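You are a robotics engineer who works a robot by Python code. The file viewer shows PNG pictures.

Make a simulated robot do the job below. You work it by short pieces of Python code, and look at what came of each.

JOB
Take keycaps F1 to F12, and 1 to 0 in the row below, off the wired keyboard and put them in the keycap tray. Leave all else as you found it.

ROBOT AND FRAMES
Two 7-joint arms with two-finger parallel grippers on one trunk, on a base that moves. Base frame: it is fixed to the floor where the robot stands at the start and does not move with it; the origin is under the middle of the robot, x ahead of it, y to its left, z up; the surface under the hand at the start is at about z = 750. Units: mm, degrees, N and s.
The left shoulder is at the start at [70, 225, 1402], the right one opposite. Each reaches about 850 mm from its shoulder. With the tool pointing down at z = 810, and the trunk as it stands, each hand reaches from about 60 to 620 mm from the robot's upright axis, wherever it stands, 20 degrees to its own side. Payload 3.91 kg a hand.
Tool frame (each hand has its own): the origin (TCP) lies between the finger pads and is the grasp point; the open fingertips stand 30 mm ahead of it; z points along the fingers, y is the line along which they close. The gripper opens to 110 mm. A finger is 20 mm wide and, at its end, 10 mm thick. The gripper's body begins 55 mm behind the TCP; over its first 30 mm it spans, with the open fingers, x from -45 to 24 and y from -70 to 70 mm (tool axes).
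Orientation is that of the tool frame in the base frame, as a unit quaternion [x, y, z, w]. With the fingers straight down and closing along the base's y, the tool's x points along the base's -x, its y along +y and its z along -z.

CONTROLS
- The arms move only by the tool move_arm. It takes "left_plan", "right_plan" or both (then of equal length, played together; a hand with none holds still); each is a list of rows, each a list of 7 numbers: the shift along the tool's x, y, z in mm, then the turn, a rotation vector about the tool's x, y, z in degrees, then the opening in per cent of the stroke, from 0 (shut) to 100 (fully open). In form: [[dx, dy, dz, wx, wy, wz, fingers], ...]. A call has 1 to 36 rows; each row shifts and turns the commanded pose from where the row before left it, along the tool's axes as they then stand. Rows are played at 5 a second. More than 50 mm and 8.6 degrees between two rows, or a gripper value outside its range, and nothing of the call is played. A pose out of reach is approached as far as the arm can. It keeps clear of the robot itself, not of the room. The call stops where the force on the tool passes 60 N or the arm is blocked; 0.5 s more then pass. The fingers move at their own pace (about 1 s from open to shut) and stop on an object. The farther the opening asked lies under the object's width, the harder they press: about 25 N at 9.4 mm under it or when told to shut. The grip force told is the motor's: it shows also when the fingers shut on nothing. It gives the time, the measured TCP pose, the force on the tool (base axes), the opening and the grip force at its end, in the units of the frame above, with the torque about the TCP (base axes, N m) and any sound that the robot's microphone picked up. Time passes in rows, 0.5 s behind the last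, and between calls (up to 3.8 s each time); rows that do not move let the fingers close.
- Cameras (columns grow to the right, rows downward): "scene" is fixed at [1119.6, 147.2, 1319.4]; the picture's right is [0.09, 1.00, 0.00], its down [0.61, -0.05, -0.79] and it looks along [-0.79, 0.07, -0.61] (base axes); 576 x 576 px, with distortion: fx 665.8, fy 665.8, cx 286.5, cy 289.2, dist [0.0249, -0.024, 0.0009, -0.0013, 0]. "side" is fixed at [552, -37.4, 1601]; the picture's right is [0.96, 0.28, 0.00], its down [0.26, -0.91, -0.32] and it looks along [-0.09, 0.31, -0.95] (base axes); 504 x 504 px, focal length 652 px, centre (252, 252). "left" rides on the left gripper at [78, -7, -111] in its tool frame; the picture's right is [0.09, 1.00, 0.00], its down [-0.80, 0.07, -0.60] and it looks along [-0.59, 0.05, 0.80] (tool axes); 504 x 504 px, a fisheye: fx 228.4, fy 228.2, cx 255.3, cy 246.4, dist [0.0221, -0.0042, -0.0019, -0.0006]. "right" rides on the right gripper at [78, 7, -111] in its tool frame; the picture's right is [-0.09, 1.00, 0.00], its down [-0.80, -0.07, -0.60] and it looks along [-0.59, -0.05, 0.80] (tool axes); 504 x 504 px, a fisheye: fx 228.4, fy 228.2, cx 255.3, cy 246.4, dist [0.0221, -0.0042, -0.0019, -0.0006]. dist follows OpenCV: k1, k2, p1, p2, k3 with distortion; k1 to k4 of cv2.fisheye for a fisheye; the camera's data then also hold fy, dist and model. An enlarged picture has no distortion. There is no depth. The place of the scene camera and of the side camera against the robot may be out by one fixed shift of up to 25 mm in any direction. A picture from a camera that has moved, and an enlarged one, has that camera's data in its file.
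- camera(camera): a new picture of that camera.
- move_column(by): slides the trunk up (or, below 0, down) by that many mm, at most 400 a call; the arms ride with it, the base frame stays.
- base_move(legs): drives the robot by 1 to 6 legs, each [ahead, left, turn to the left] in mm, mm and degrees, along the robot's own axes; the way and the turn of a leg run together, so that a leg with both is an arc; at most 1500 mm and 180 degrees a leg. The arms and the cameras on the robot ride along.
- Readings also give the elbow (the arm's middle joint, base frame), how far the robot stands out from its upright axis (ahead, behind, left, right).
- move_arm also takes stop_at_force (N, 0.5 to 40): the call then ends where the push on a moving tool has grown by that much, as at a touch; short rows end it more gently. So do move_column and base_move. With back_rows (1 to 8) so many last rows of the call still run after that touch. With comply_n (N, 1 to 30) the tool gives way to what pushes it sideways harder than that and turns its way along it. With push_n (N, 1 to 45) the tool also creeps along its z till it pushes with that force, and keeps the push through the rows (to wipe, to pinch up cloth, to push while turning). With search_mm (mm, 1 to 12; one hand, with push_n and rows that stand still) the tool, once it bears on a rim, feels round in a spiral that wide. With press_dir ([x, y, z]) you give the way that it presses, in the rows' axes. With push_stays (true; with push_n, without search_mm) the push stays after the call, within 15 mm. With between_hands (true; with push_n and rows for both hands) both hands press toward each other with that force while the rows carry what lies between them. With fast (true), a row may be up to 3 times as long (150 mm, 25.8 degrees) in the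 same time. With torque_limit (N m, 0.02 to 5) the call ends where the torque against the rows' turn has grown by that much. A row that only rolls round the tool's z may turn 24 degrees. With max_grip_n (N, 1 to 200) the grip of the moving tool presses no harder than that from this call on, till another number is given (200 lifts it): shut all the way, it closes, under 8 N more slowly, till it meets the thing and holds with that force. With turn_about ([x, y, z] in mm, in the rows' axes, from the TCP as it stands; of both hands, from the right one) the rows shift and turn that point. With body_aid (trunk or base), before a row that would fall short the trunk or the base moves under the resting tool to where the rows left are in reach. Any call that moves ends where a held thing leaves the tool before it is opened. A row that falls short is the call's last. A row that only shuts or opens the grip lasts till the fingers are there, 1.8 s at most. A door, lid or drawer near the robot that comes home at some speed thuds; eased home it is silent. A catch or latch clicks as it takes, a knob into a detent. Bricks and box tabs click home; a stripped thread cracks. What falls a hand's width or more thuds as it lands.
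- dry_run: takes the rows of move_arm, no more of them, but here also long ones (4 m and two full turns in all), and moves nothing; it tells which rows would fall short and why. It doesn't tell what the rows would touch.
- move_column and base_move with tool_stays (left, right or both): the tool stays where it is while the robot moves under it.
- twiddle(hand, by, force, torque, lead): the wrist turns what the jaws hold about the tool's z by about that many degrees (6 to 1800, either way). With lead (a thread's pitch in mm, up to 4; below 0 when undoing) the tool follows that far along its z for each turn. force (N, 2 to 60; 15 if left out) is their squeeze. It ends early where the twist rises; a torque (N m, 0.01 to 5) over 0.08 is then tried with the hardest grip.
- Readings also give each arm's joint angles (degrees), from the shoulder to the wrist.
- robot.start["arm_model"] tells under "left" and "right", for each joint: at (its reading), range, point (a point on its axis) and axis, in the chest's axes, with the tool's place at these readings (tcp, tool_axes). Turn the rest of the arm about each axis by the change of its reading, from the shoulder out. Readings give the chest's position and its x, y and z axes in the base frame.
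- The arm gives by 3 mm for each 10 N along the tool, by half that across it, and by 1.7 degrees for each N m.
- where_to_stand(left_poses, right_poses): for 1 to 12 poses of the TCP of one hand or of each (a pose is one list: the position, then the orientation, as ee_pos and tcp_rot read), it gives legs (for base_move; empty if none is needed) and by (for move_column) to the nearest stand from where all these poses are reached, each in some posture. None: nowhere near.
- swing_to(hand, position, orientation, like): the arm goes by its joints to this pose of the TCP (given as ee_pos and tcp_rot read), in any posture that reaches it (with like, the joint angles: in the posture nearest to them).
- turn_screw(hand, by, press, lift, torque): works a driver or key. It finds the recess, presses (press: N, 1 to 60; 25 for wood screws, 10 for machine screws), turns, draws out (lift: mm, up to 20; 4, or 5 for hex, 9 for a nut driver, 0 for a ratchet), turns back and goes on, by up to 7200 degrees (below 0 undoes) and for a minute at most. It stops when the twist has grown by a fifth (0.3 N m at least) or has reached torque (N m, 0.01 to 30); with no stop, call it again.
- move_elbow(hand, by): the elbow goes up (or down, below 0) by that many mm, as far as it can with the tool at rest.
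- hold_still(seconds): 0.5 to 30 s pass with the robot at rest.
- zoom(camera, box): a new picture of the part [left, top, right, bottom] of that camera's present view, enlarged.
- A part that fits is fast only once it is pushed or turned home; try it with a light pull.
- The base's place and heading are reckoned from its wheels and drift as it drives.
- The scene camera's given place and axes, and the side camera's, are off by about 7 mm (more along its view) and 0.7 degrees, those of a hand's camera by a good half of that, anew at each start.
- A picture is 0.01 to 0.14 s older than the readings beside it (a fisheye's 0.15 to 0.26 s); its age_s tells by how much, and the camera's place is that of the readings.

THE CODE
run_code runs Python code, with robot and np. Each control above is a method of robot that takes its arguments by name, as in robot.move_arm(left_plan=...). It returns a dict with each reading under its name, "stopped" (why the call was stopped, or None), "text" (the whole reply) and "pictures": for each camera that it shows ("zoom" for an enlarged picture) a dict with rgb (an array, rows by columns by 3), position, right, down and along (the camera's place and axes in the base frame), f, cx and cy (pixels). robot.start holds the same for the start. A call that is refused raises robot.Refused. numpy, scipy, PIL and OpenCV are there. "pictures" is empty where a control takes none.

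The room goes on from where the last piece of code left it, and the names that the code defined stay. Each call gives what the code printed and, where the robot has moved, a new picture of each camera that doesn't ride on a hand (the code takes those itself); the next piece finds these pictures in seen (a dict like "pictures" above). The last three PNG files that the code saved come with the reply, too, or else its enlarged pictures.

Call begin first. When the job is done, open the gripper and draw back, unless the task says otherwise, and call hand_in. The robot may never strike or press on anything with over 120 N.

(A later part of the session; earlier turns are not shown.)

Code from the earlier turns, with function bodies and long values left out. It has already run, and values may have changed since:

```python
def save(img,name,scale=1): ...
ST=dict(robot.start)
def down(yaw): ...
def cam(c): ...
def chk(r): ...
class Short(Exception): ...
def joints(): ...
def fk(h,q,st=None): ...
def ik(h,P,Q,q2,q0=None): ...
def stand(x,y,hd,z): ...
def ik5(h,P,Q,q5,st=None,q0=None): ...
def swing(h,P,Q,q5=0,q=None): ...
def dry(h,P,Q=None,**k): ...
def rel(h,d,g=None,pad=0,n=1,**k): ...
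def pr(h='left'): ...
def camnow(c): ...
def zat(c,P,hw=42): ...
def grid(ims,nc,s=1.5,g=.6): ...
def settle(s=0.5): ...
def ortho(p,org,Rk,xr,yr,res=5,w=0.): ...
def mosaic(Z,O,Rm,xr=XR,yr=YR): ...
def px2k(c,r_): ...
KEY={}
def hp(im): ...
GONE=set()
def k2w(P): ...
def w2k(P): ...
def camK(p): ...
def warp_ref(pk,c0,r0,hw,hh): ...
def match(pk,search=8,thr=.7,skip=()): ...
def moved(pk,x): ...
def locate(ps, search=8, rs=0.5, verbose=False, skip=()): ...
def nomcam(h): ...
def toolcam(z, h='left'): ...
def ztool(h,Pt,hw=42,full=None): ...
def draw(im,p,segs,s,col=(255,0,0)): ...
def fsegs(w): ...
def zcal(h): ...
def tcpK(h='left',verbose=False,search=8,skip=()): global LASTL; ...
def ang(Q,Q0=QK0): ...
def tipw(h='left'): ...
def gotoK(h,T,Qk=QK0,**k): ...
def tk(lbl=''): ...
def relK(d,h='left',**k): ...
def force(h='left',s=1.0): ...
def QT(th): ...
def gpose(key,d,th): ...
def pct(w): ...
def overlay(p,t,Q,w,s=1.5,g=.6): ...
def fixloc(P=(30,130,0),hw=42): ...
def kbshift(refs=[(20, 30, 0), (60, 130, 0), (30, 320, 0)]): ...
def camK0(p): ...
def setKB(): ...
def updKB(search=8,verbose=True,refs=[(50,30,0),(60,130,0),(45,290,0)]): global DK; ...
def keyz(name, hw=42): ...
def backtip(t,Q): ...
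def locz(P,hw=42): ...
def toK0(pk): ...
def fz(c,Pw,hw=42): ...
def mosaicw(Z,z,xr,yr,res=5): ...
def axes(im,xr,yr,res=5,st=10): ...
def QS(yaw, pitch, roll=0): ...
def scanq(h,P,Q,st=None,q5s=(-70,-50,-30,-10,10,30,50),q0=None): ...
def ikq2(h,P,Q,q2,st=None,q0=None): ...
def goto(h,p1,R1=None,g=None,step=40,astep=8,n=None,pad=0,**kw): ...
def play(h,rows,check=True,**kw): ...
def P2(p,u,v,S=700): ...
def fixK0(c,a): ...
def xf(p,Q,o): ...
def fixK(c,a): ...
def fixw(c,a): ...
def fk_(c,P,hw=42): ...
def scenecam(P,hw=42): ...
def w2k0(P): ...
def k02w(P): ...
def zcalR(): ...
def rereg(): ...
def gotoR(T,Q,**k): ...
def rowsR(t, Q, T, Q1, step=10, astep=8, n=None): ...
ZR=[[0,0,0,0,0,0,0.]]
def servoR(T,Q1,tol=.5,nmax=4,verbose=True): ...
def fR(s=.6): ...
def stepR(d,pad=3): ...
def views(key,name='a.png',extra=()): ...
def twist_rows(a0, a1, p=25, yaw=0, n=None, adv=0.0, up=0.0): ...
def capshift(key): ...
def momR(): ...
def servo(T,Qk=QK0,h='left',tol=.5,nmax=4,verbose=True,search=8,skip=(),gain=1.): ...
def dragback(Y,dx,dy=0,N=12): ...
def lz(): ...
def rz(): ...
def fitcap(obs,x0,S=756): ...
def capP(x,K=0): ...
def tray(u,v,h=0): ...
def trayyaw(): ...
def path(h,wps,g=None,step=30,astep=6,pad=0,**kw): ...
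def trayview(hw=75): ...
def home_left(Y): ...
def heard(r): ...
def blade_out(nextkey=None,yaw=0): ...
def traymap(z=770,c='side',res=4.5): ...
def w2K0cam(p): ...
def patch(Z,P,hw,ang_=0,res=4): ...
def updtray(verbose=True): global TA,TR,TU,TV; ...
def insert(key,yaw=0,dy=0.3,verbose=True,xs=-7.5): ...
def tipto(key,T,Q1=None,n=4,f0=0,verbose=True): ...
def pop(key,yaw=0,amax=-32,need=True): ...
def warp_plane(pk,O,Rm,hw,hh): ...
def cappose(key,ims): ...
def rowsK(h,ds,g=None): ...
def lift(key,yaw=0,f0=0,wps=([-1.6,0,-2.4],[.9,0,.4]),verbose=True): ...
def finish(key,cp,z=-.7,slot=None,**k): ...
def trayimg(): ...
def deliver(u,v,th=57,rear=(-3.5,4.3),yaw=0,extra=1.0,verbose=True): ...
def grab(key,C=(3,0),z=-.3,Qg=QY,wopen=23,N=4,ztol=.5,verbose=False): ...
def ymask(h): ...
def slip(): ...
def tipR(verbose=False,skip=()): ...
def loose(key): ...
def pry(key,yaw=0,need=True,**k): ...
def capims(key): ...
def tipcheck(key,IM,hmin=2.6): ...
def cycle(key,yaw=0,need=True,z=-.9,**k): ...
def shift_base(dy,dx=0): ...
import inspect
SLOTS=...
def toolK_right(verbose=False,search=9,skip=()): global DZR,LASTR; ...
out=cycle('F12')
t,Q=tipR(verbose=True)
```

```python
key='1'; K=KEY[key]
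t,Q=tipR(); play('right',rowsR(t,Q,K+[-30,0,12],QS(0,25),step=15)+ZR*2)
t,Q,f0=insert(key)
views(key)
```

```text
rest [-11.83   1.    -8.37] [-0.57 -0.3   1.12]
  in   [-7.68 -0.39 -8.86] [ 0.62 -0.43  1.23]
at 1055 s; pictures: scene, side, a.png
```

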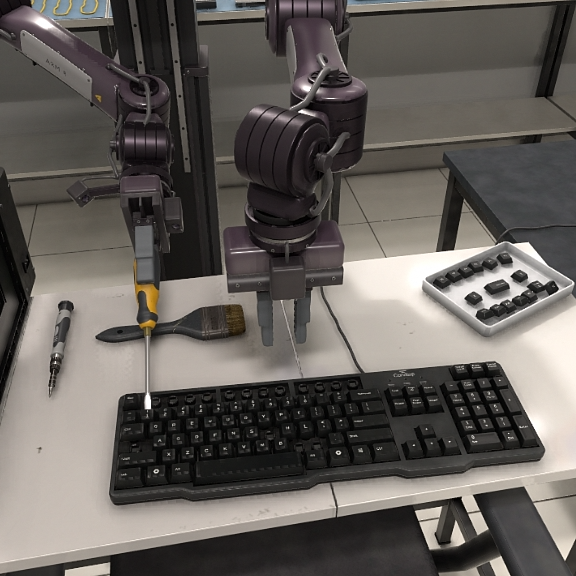

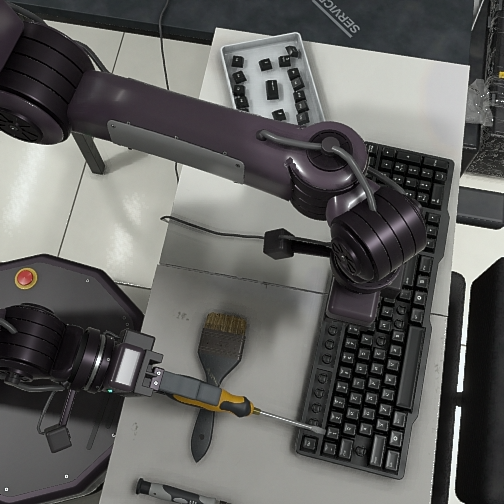

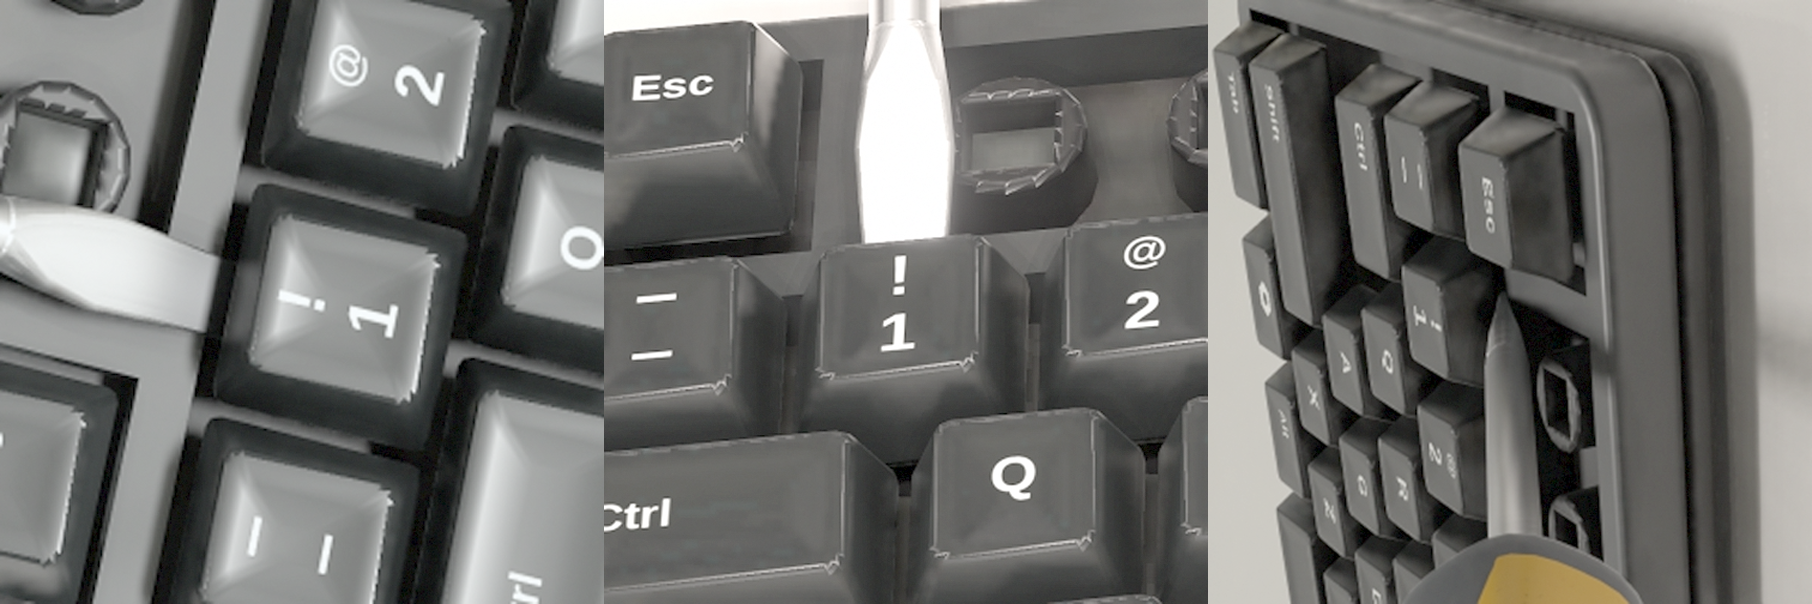

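```python
src=inspect.getsource(cappose).replace("O=KEY[key]+[np.interp(th,[0,22,44,57,75],[.5,4.2,8,9.8,12]),0,np.interp(th,[0,22,44,57],[0,1.2,1.1,.8])]+Rm@Lloc",
 "O=KEY[key]+[np.interp(th,[0,22,35,45,55,75],[.5,4.2,6,6.7,7.6,10]),0,np.interp(th,[0,22,35,45,55],[0,1.2,1.8,2.5,3.3])]+Rm@Lloc").replace("range(0,76,4)","range(0,70,3)")
cappose_F=cappose
exec(src)
ok=pop(key); print(ok)
if not ok and not loose(key): views(key); raise Short('no pop')
lift(key,0,f0,wps=([-3.0,0,-2.8],))
IM=capims(key); cp=cappose(key,IM); print(fR(.8)-f0)
save(grid(IM,3,1.2,.55),'a.png')
```

```text
!! heard: pop
True
  lift [[-7.2, -0.4, -9.0], [-6.5, -0.3, -9.2], [-3.4, -0.5, -5.4], [-2.4, 0.5, -4.1]]
kb: n 39 res 0.01 step [-0. -0.  0.] total [-0.85  6.13 -1.24]
  cap {'score': 0.96, 'err': 0.05, 'th': 24, 'roll': -12, 'c': array([5.1, 0.2, 1.4]), 'bm': array([-4.8, -9.9,  0.3]), 'bp': array([-6.3,  7.5, -3.1]), 'f': array([10.7, -1.2, -8.6])}
[-0.22 -0.34  0.03]
at 1065 s; pictures: scene, side, a.png
```

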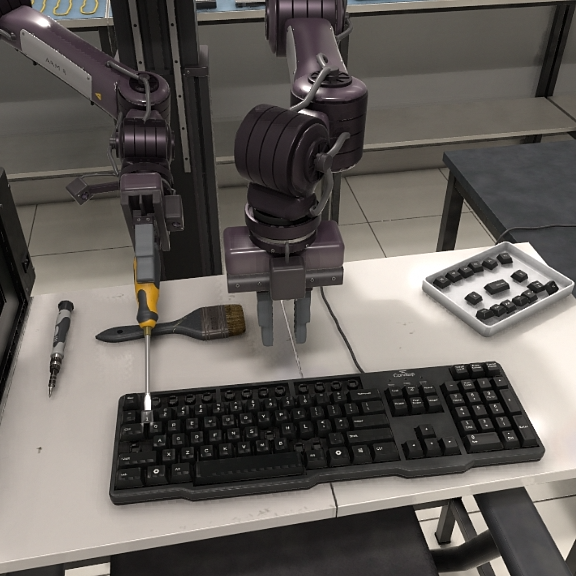

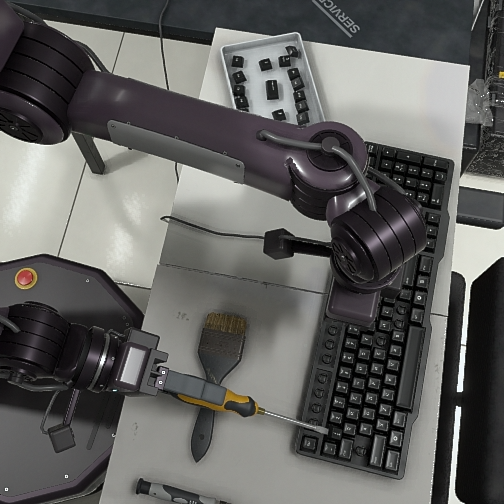

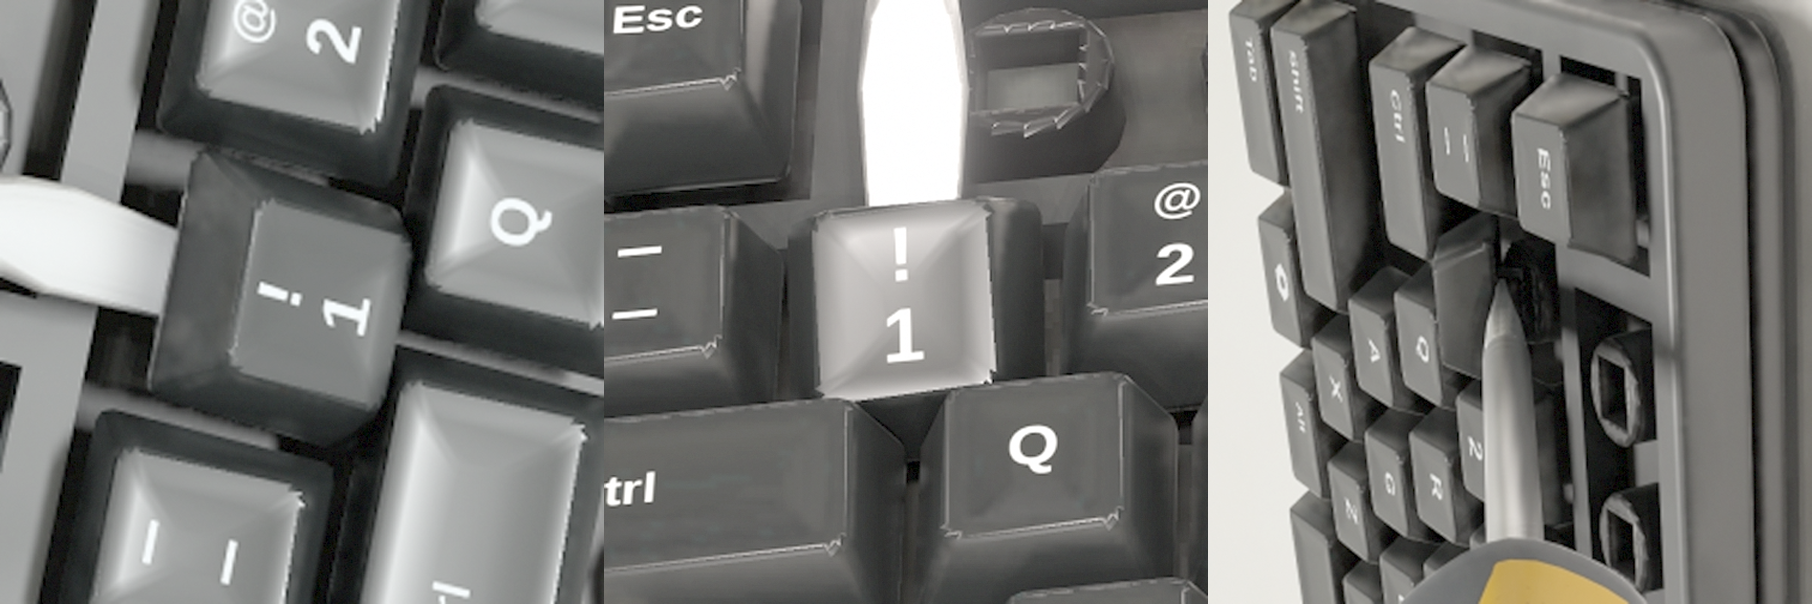

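```python
def stepto(key,T,f0,n=3):
    K=KEY[key]; t,Q=tipR(skip=(key,)); relK(np.array(T)-(t-K),h='right',n=n,pad=3); f=fR(.6)-f0; t,Q=tipR(skip=(key,)); print('  tip',t-K,'f',f); return t-K,f
d,f=stepto(key,[-2.6,0,-1.0],f0)
IM=capims(key); cp=cappose(key,IM); IMS=list(IM)
if np.linalg.norm(f)<1.2:
    d,f=stepto(key,[-2.4,0,1.2],f0)
    IM=capims(key); cp=cappose(key,IM); IMS+=IM
updKB()
save(grid(IMS,3,1.1,.55),'a.png')
```

```text
tip [-3.04 -0.33 -0.18] f [-0.26 -0.26 -0.24]
  cap {'score': 0.91, 'err': 0.02, 'th': 42, 'roll': 0, 'c': array([6.3, 0. , 2.6]), 'bm': array([-4.8, -8.9,  3.2]), 'bp': array([-4.8,  8.9,  3.2]), 'f': array([ 8.4,  0. , -8.7])}
  tip [-1.9   0.16  0.93] f [-0.28  0.06 -0.03]
  cap {'score': 0.96, 'err': 0.04, 'th': 48, 'roll': 0, 'c': array([6.9, 0. , 3.2]), 'bm': array([-4.1, -8.9,  4.9]), 'bp': array([-4.1,  8.9,  4.9]), 'f': array([ 7.8,  0. , -8.3])}
kb: n 39 res 0.01 step [-0. -0.  0.] total [-0.85  6.13 -1.24]
at 1069 s; pictures: scene, side, a.png
```

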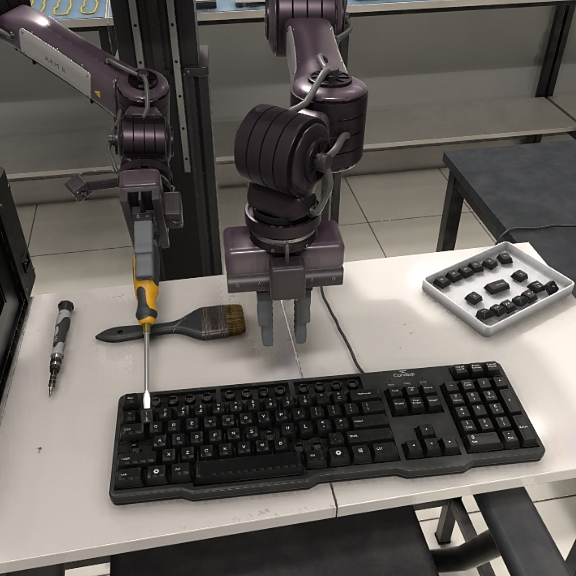

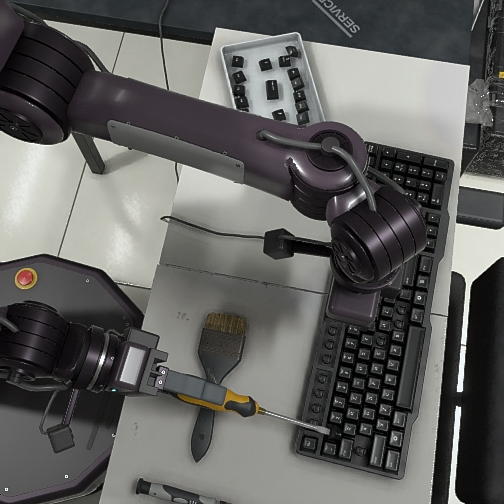

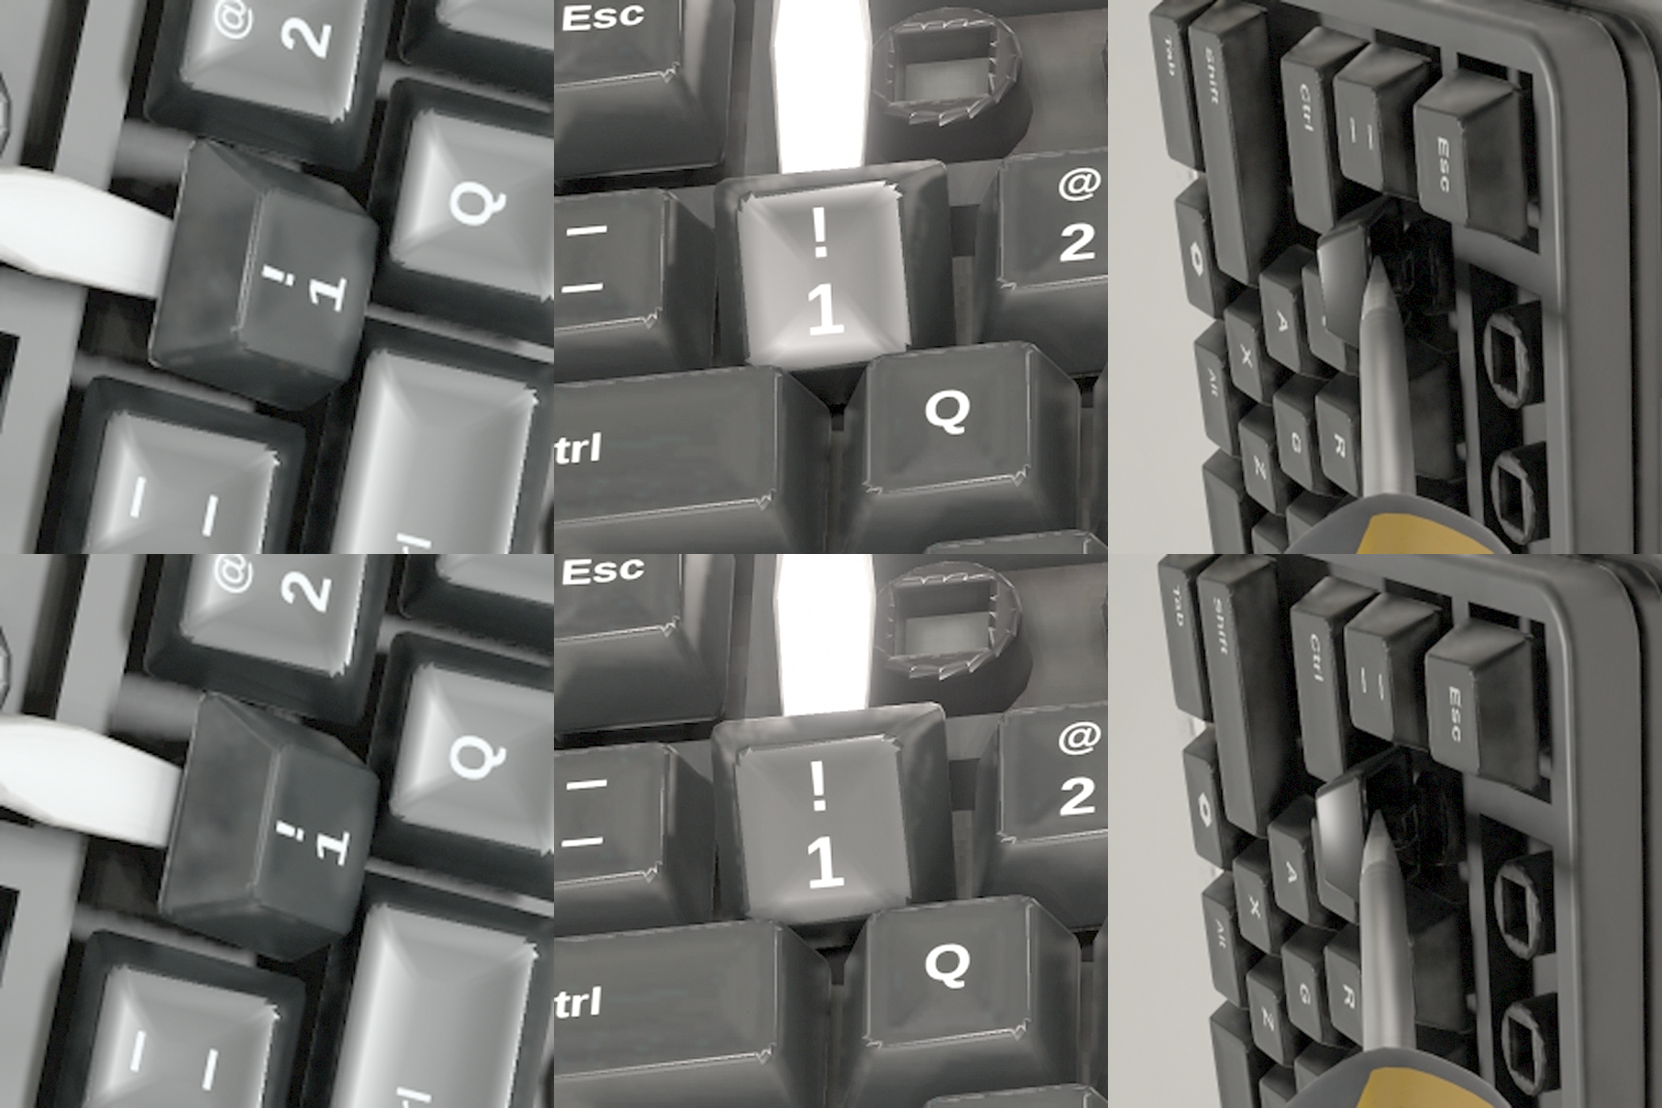

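```python
SLOTS[0]=(138,36);SLOTS[1]=(116,35)
print(SLOTS)
IM2=finish(key,cp,z=.3)
save(grid([IM2[0],IM2[1],trayimg()],3,1.0,.6),'a.png')
```

```text
[(138, 36), (116, 35), (92, 33), (70, 33), (48, 33), (26, 33), (88, 80), (67, 80), (46, 80), (25, 80)]
  grab at [0.8  0.09 0.1 ] w 17.3 g 4.2 F [-0.99, 0.08, -0.17]
Traceback (most recent call last):
  File "code82", line 30, in grab
    blade_out()
    ~~~~~~~~~^^
  File "code75", line 3, in blade_out
    t,Q=tipR(skip=tuple(KEY)); d=Q.apply([0,0,1])
        ~~~~^^^^^^^^^^^^^^^^^
  File "code84", line 10, in tipR
    p,Q=toolK_right(verbose,skip=skip); s=slip()
        ~~~~~~~~~~~^^^^^^^^^^^^^^^^^^^
  File "code96", line 10, in toolK_right
    if not ok: raise Short('no match')
               ^^^^^^^^^^^^^^^^^^^^^^^
Short: no match
at 1082 s; pictures: scene, side, 2315_zoom.png, 2319_zoom.png, 2321_zoom.png
```

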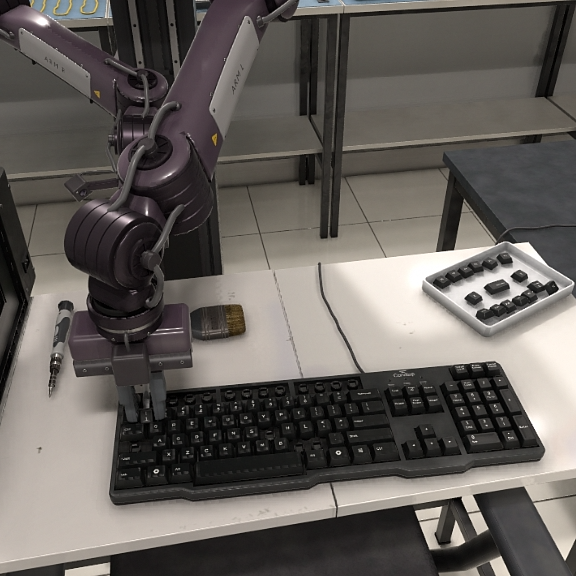

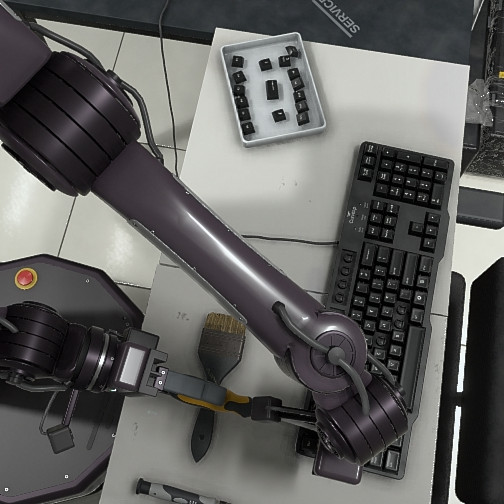

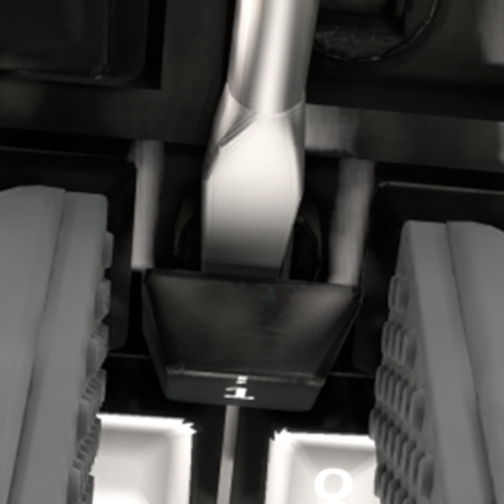

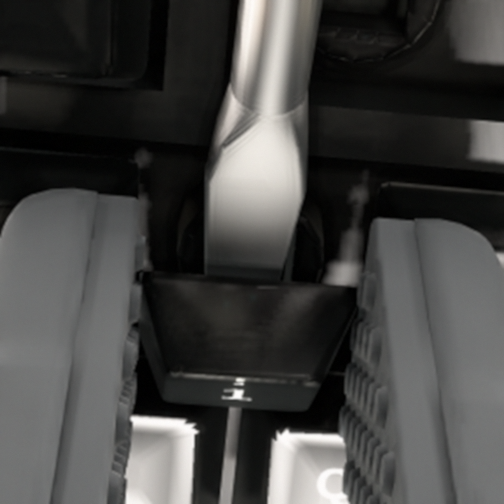

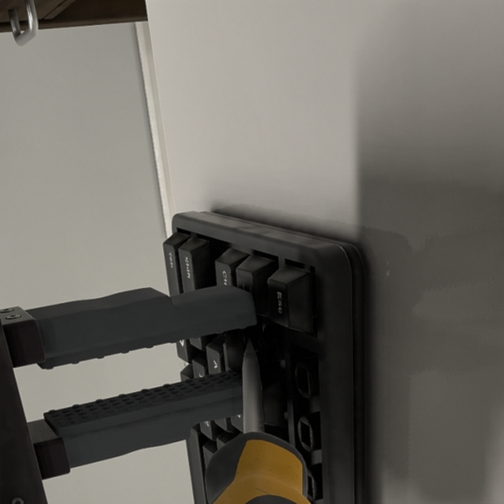

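```python
def blade_out(nextkey=None,yaw=0):
    play('right',rowsK('right',[[-3.5,0,.375]]*4+[[-10,0,2.25]]*2)+ZR,check=False)
blade_out()
r=relK([0,0,6],n=4,pad=1); settle(1); print('  lifted w',ST['left_gripper_width'],'g',ST['left_grasp_force'])
I1=lz()
assert ST['left_gripper_width']>15.5
GONE.add(key); tg=np.array([.8,.09,.1]); slot=SLOTS.pop(0)
deliver(*slot[:2],th=cp['th'],rear=(cp['bm'][0]-tg[0],cp['bm'][2]-tg[2]))
home_left(190); updtray(); updKB()
save(grid([I1,trayimg()],2,1.3,.6),'a.png')
```

```text
lifted w 17.3 g 4.6
  at tray [138.    37.99] err [-0.08  0.48  1.7 ] [-0.7, 0.5, 0.5] 17.3
  tray [-1.48  6.68 -2.23] res 0.3 {'J': 0.85, 'Caps': 0.96, 'I': 0.85, '3': 0.88}
kb: n 39 res 0.02 step [ 0.21 -0.03  0.03] total [-0.64  6.09 -1.21]
at 1099 s; pictures: scene, side, a.png
```

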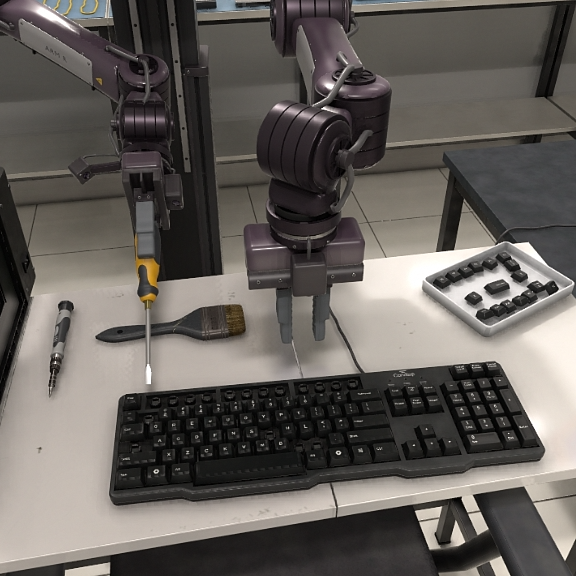

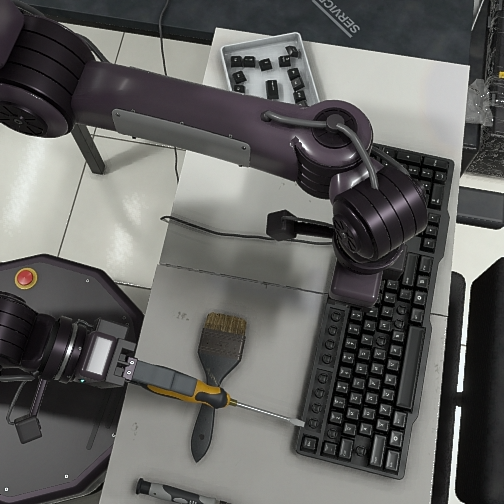

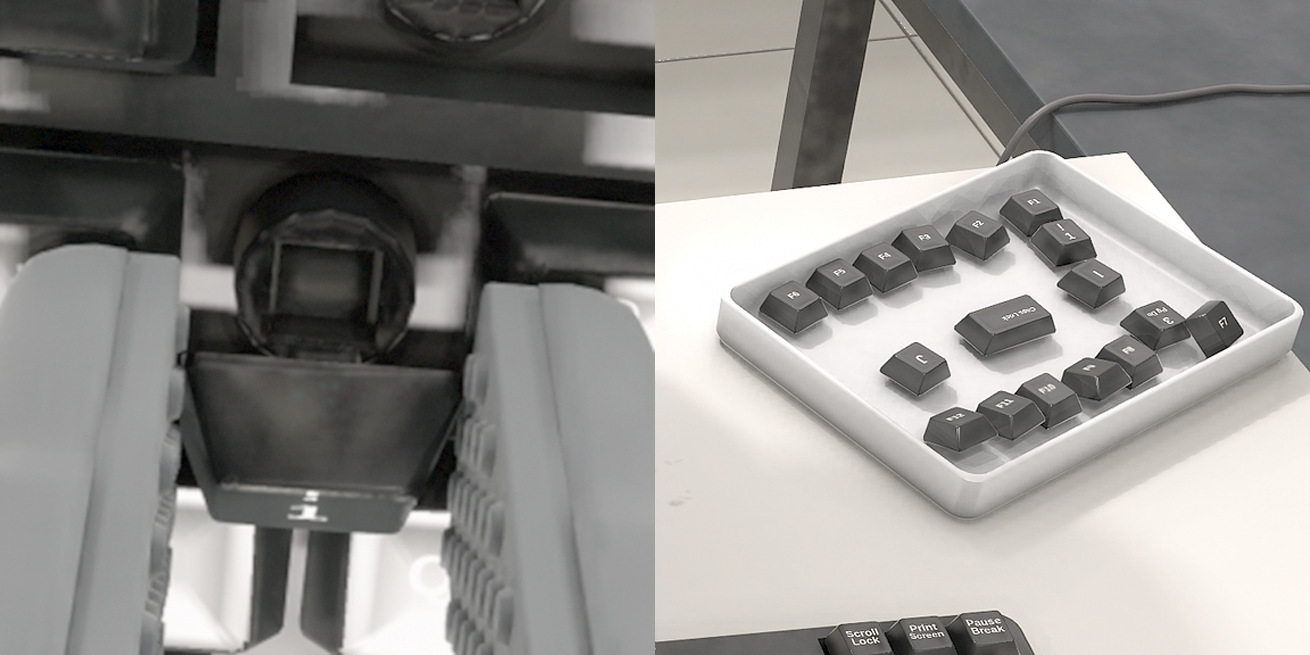

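```python
WPN=([-3.0,0,-2.9],[-2.7,0,-.7],[-2.2,0,1.1])
def tipcheckN(key,IM,hmin=3.6):
    cp=cappose(key,IM)
    for i in range(2):
        if min(cp['bm'][2],cp['bp'][2])>=hmin or cp['th']<25 or cp['roll']: break
        relK([.3,0,1.1],h='right',n=3,pad=3); IM=capims(key); cp=cappose(key,IM)
    if cp['score']<.8 or min(cp['bm'][2],cp['bp'][2])<2.8 or cp['roll']: save(grid(IM,3,1.1,.5),'b.png'); raise Short('cap pose')
    return cp,IM
def cycleN(key,yaw=0,need=True,z=.1):
    global CP
    cp,IM=tipcheckN(key,pry(key,yaw,need=need,wps=WPN)); CP=cp
    IM2=finish(key,cp,z=z); updKB()
    return [IM[1],IM2[1],trayimg()]
out=cycleN('2'); save(grid(out,3,1.0,.6),'a.png')
```

```text
2
  rest [-11.42  -0.84  -8.21] [-0.63 -0.05  0.9 ]
  in   [-7.61  0.02 -8.85] [0.11 0.12 1.55]
  !! heard: pop
  lift [[-8.1, 0.8, -8.8], [-6.0, -0.2, -9.5], [-4.0, -1.0, -5.7], [-2.5, 0.4, -3.1], [-2.6, 0.5, 0.1], [-2.1, -0.5, 0.7]]
kb: n 38 res 0.02 step [-0. -0.  0.] total [-0.64  6.09 -1.21]
  cap {'score': 0.93, 'err': 0.03, 'th': 45, 'roll': 0, 'c': array([6.7, 0.1, 3.1]), 'bm': array([-4.3, -8.8,  4.3]), 'bp': array([-4.3,  9. ,  4.3]), 'f': array([ 8.3,  0.1, -8.3])}
  grab at [0.16 0.6  0.06] w 17.4 g 5.3 F [0.23, -0.29, -0.2]
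  lifted w 17.4 g 4.7
  at tray [116.    35.87] err [0.75 0.27 0.2 ] [-0.2, 0.4, -0.4] 17.4
  tray [-1.48  6.68 -2.2 ] res 0.3 {'J': 0.85, 'Caps': 0.98, 'I': 0.85, '3': 0.87}
kb: n 38 res 0.02 step [-0. -0.  0.] total [-0.64  6.08 -1.21]
at 1156 s; pictures: scene, side, a.png
```

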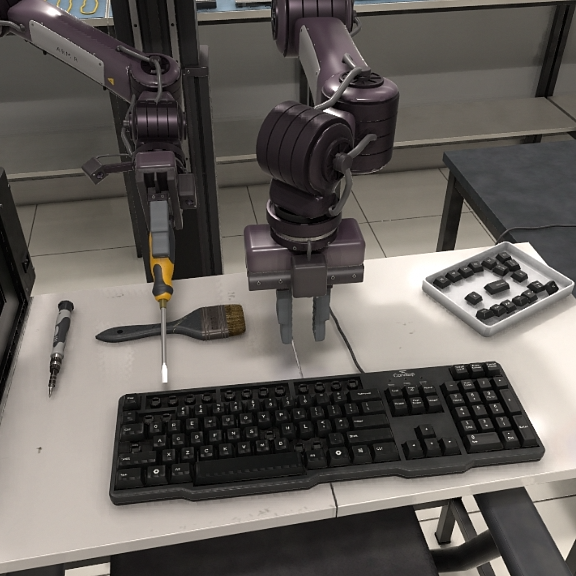

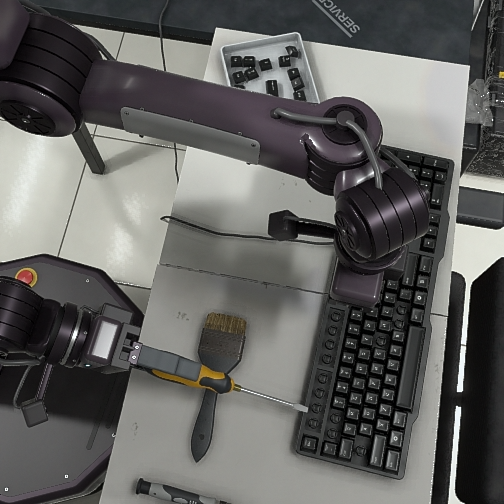

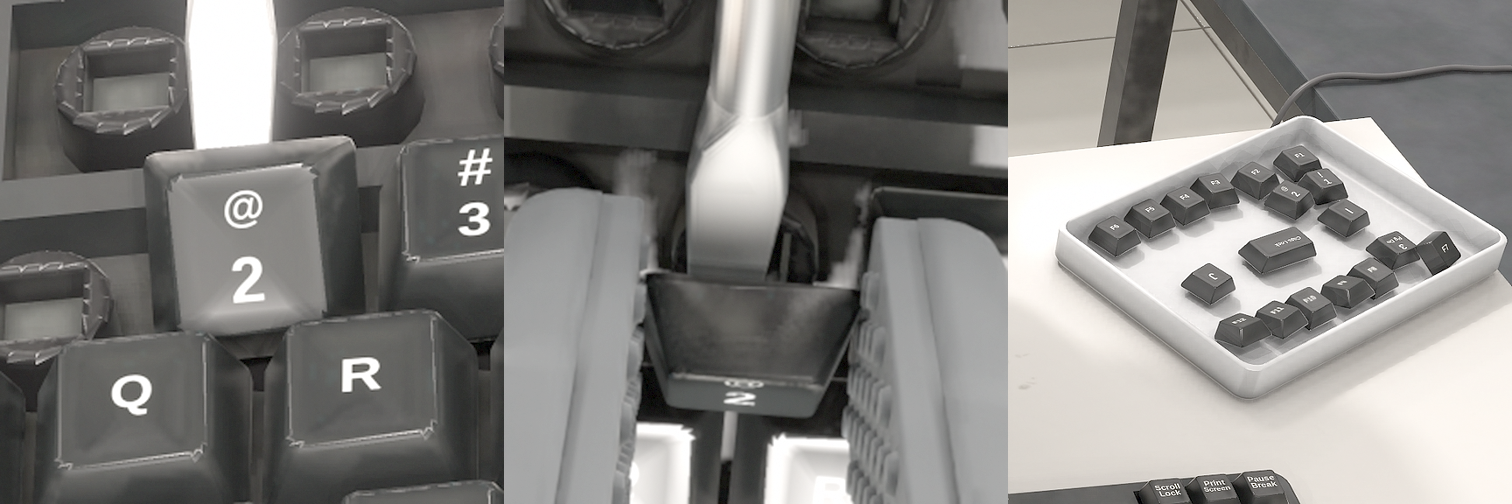

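```python
out=cycleN('3'); save(grid(out,3,1.0,.6),'a.png')
```

```text
3
  rest [-11.53   0.86  -8.29] [0.15 0.25 1.13]
  in   [-7.66 -0.27 -8.97] [ 0.5  -0.37  2.03]
  !! heard: pop
  lift [[-7.4, 0.5, -9.0], [-6.7, 0.2, -9.3], [-4.1, -0.2, -5.5], [-3.2, 0.2, -3.0], [-2.7, -0.3, -0.7], [-1.7, 0.2, 1.4]]
kb: n 37 res 0.02 step [-0.01 -0.   -0.  ] total [-0.65  6.08 -1.21]
  cap {'score': 0.93, 'err': 0.05, 'th': 51, 'roll': 0, 'c': array([7.1, 0.3, 3.5]), 'bm': array([-3.7, -8.6,  5.8]), 'bp': array([-3.7,  9.2,  5.8]), 'f': array([ 7.5,  0.3, -8.1])}
  grab at [1.24 0.07 0.58] w 17.2 g 4.5 F [-1.19, 0.25, 0.57]
  lifted w 17.2 g 4.7
  at tray [92.   35.73] err [ 1.36 -1.06 -1.2 ] [0.6, 0.7, 0.2] 17.2
  tray [-1.47  6.66 -2.18] res 0.5 {'J': 0.85, 'Caps': 0.98, 'I': 0.85, '3': 0.87}
kb: n 37 res 0.02 step [ 0.33 -0.04  0.05] total [-0.33  6.03 -1.16]
at 1208 s; pictures: scene, side, a.png
```

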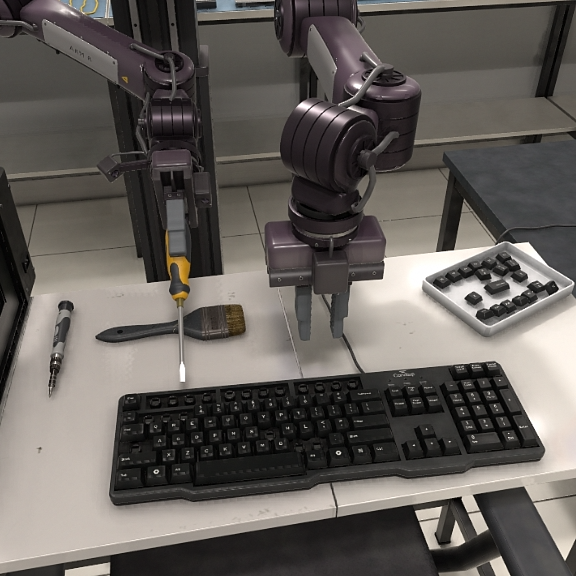

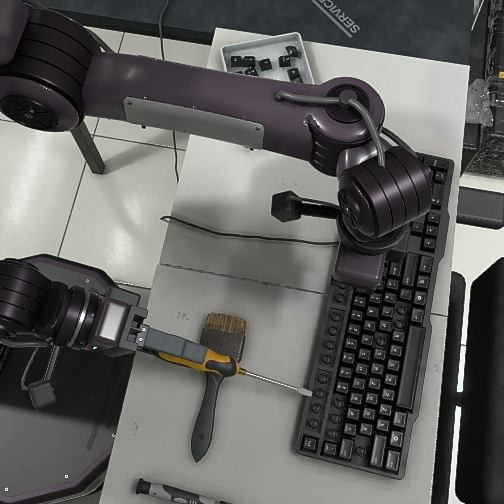

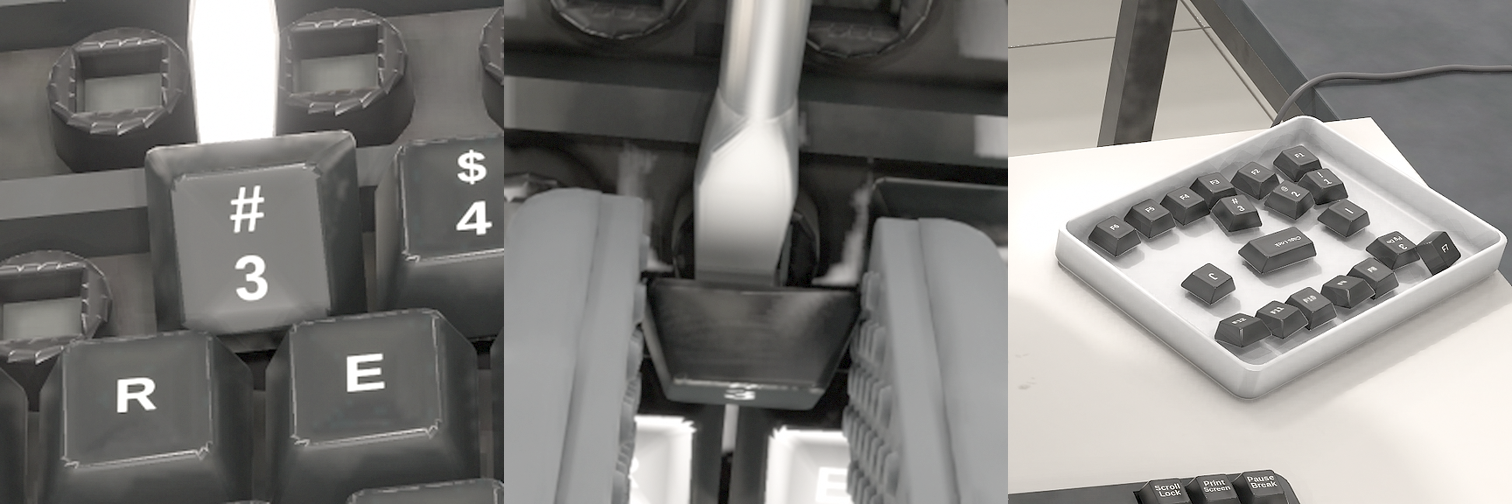

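```python
SLOTS[:3]=[(70,36),(48,36),(26,36)]
out=cycleN('4'); save(grid(out,3,1.0,.6),'a.png')
```

```text
4
  rest [-11.86  -0.01  -8.34] [-0.03  0.13  1.29]
  in   [-6.71  0.67 -9.19] [0.46 0.14 1.11]
  !! heard: pop
  lift [[-6.1, 0.1, -9.4], [-3.7, 1.0, -4.9], [-3.1, -0.4, -3.8], [-2.6, -0.5, -1.5], [-2.9, 0.4, 1.8]]
kb: n 37 res 0.02 step [-0.03 -0.   -0.  ] total [-0.35  6.03 -1.17]
  cap {'score': 0.93, 'err': 0.03, 'th': 48, 'roll': 0, 'c': array([6.8, 0.4, 3.1]), 'bm': array([-4.2, -8.5,  4.8]), 'bp': array([-4.2,  9.3,  4.8]), 'f': array([ 7.7,  0.4, -8.4])}
  grab at [ 0.87  0.43 -0.05] w 17.4 g 2.4 F [-1.28, -0.5, 0.38]
  lifted w 17.4 g 3.0
  at tray [70.   38.15] err [ 0.65 -1.12  0.  ] [-0.1, -0.6, -0.8] 17.4
  tray [-1.46  6.74 -2.15] res 0.3 {'J': 0.85, 'Caps': 0.96, 'I': 0.85, '3': 0.87}
kb: n 37 res 0.02 step [ 0.2  -0.01  0.03] total [-0.16  6.02 -1.14]
at 1261 s; pictures: scene, side, a.png
```

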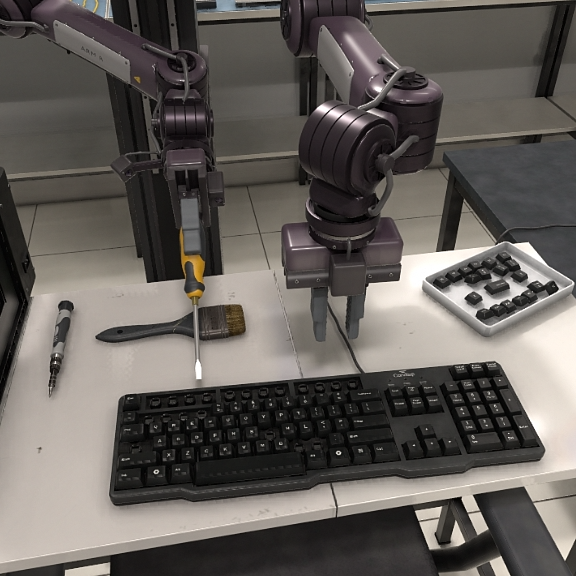

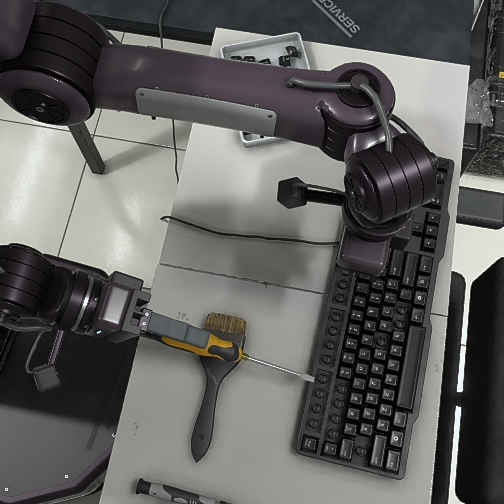

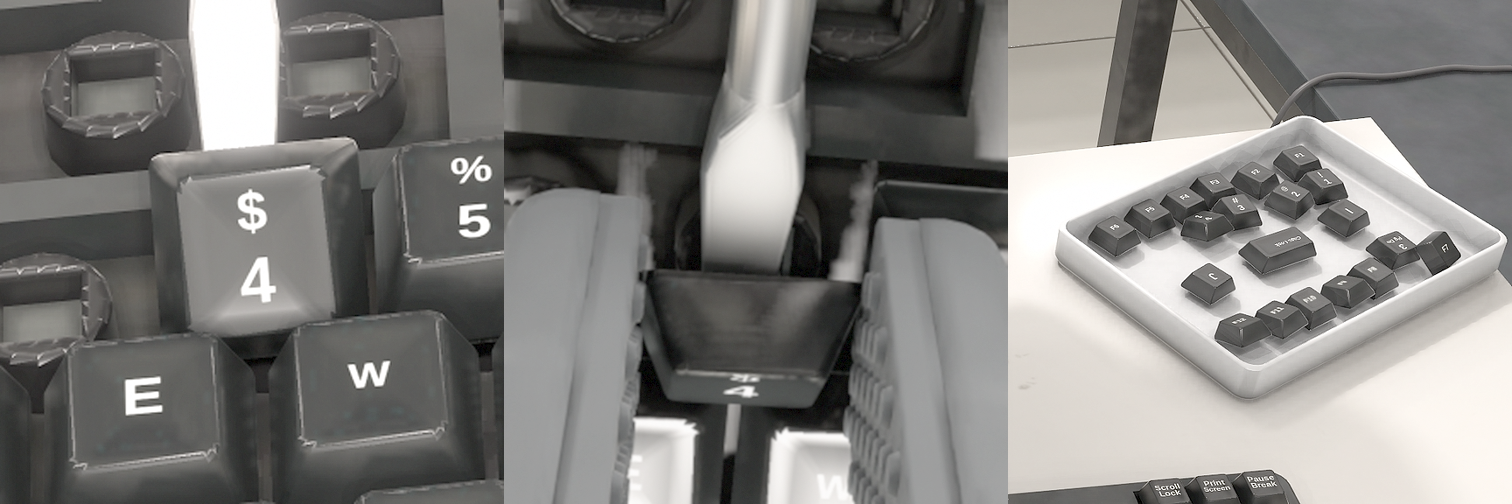

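```python
home_left(150)
save(traymap(760),'a.png')
shift_base(78)
home_left(245)
```

```text
[62.2, 89.1, -0.4]
rereg 0.09 [-0.2  -1.16  0.  ]
rereg 0.07 [ 1.25 -0.27  0.  ]
 tip [  9.92 205.36  58.56] ang [-0.03  0.37 90.14] | read [  9.92 205.36  58.1 ] n 20 F [0.1, 0.2, 0.1] t 1267.5
kb: n 37 res 0.02 step [-0.  0.  0.] total [-0.16  6.02 -1.14]
  tray [-1.46  6.72 -2.13] res 0.5 {'J': 0.84, 'Caps': 0.97, 'I': 0.86, '3': 0.88}
  left [28.7, -1.7, -6.8, 59.4, -46.8, -87.4, 56.2] elbow [293.4, 295.8, 1086.1]
  right [-16.8, -3.4, -58.4, 83.9, 55.9, -4.1, -88.9] elbow [54.8, -103.8, 1052.7]
at 1268 s; pictures: scene, side, a.png
```

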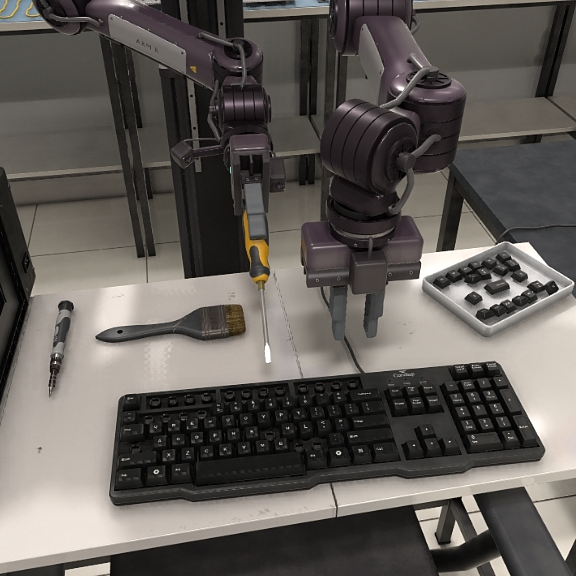

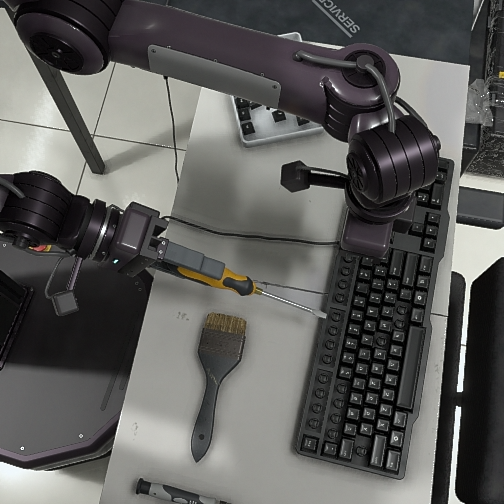

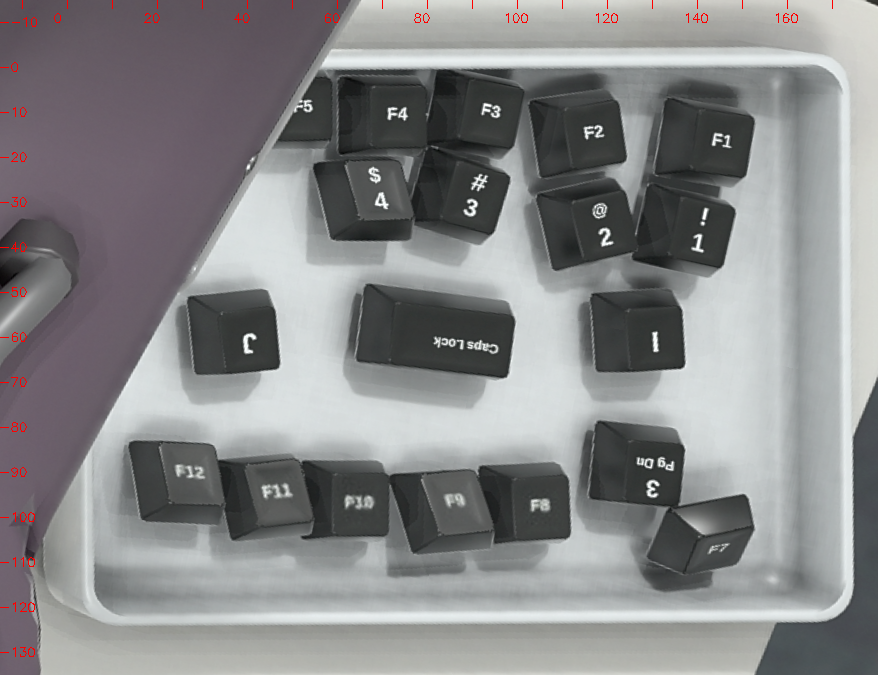

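```python
SLOTS=[(47,36),(26,36),(105,82),(56,81),(80,82),(152,60,90)]
out=cycleN('5'); save(grid(out,3,1.0,.6),'a.png')
```

```text
5
  rest [-12.09   0.47  -8.33] [ 0.21 -0.33  0.62]
  in   [-7.85  0.22 -8.7 ] [ 0.38 -0.54  0.09]
  !! heard: pop
  lift [[-7.5, -0.1, -8.8], [-6.6, 0.4, -8.7], [-3.0, 0.3, -5.8], [-3.4, -0.2, -2.3], [-2.7, 0.7, -1.1], [-2.9, -0.2, 1.6]]
kb: n 36 res 0.02 step [ 0. -0.  0.] total [-0.16  6.02 -1.14]
  cap {'score': 0.92, 'err': 0.01, 'th': 45, 'roll': 0, 'c': array([ 6.7, -0.2,  3.1]), 'bm': array([-4.3, -9.1,  4.3]), 'bp': array([-4.3,  8.7,  4.3]), 'f': array([ 8.3, -0.2, -8.3])}
  grab at [-0.13  0.12  0.06] w 17.6 g 2.9 F [-1.25, 0.1, 0.0]
  lifted w 17.6 g 2.8
  at tray [47.   36.58] err [ 1.92 -0.59  0.  ] [-0.6, 0.3, 0.0] 17.6
  tray [-2.74  7.38 -2.35] res 0.3 {'J': 0.86, 'Caps': 0.97, 'I': 0.86, '3': 0.86}
kb: n 36 res 0.02 step [ 0.04  0.59 -0.01] total [-0.11  6.62 -1.14]
at 1322 s; pictures: scene, side, a.png
```

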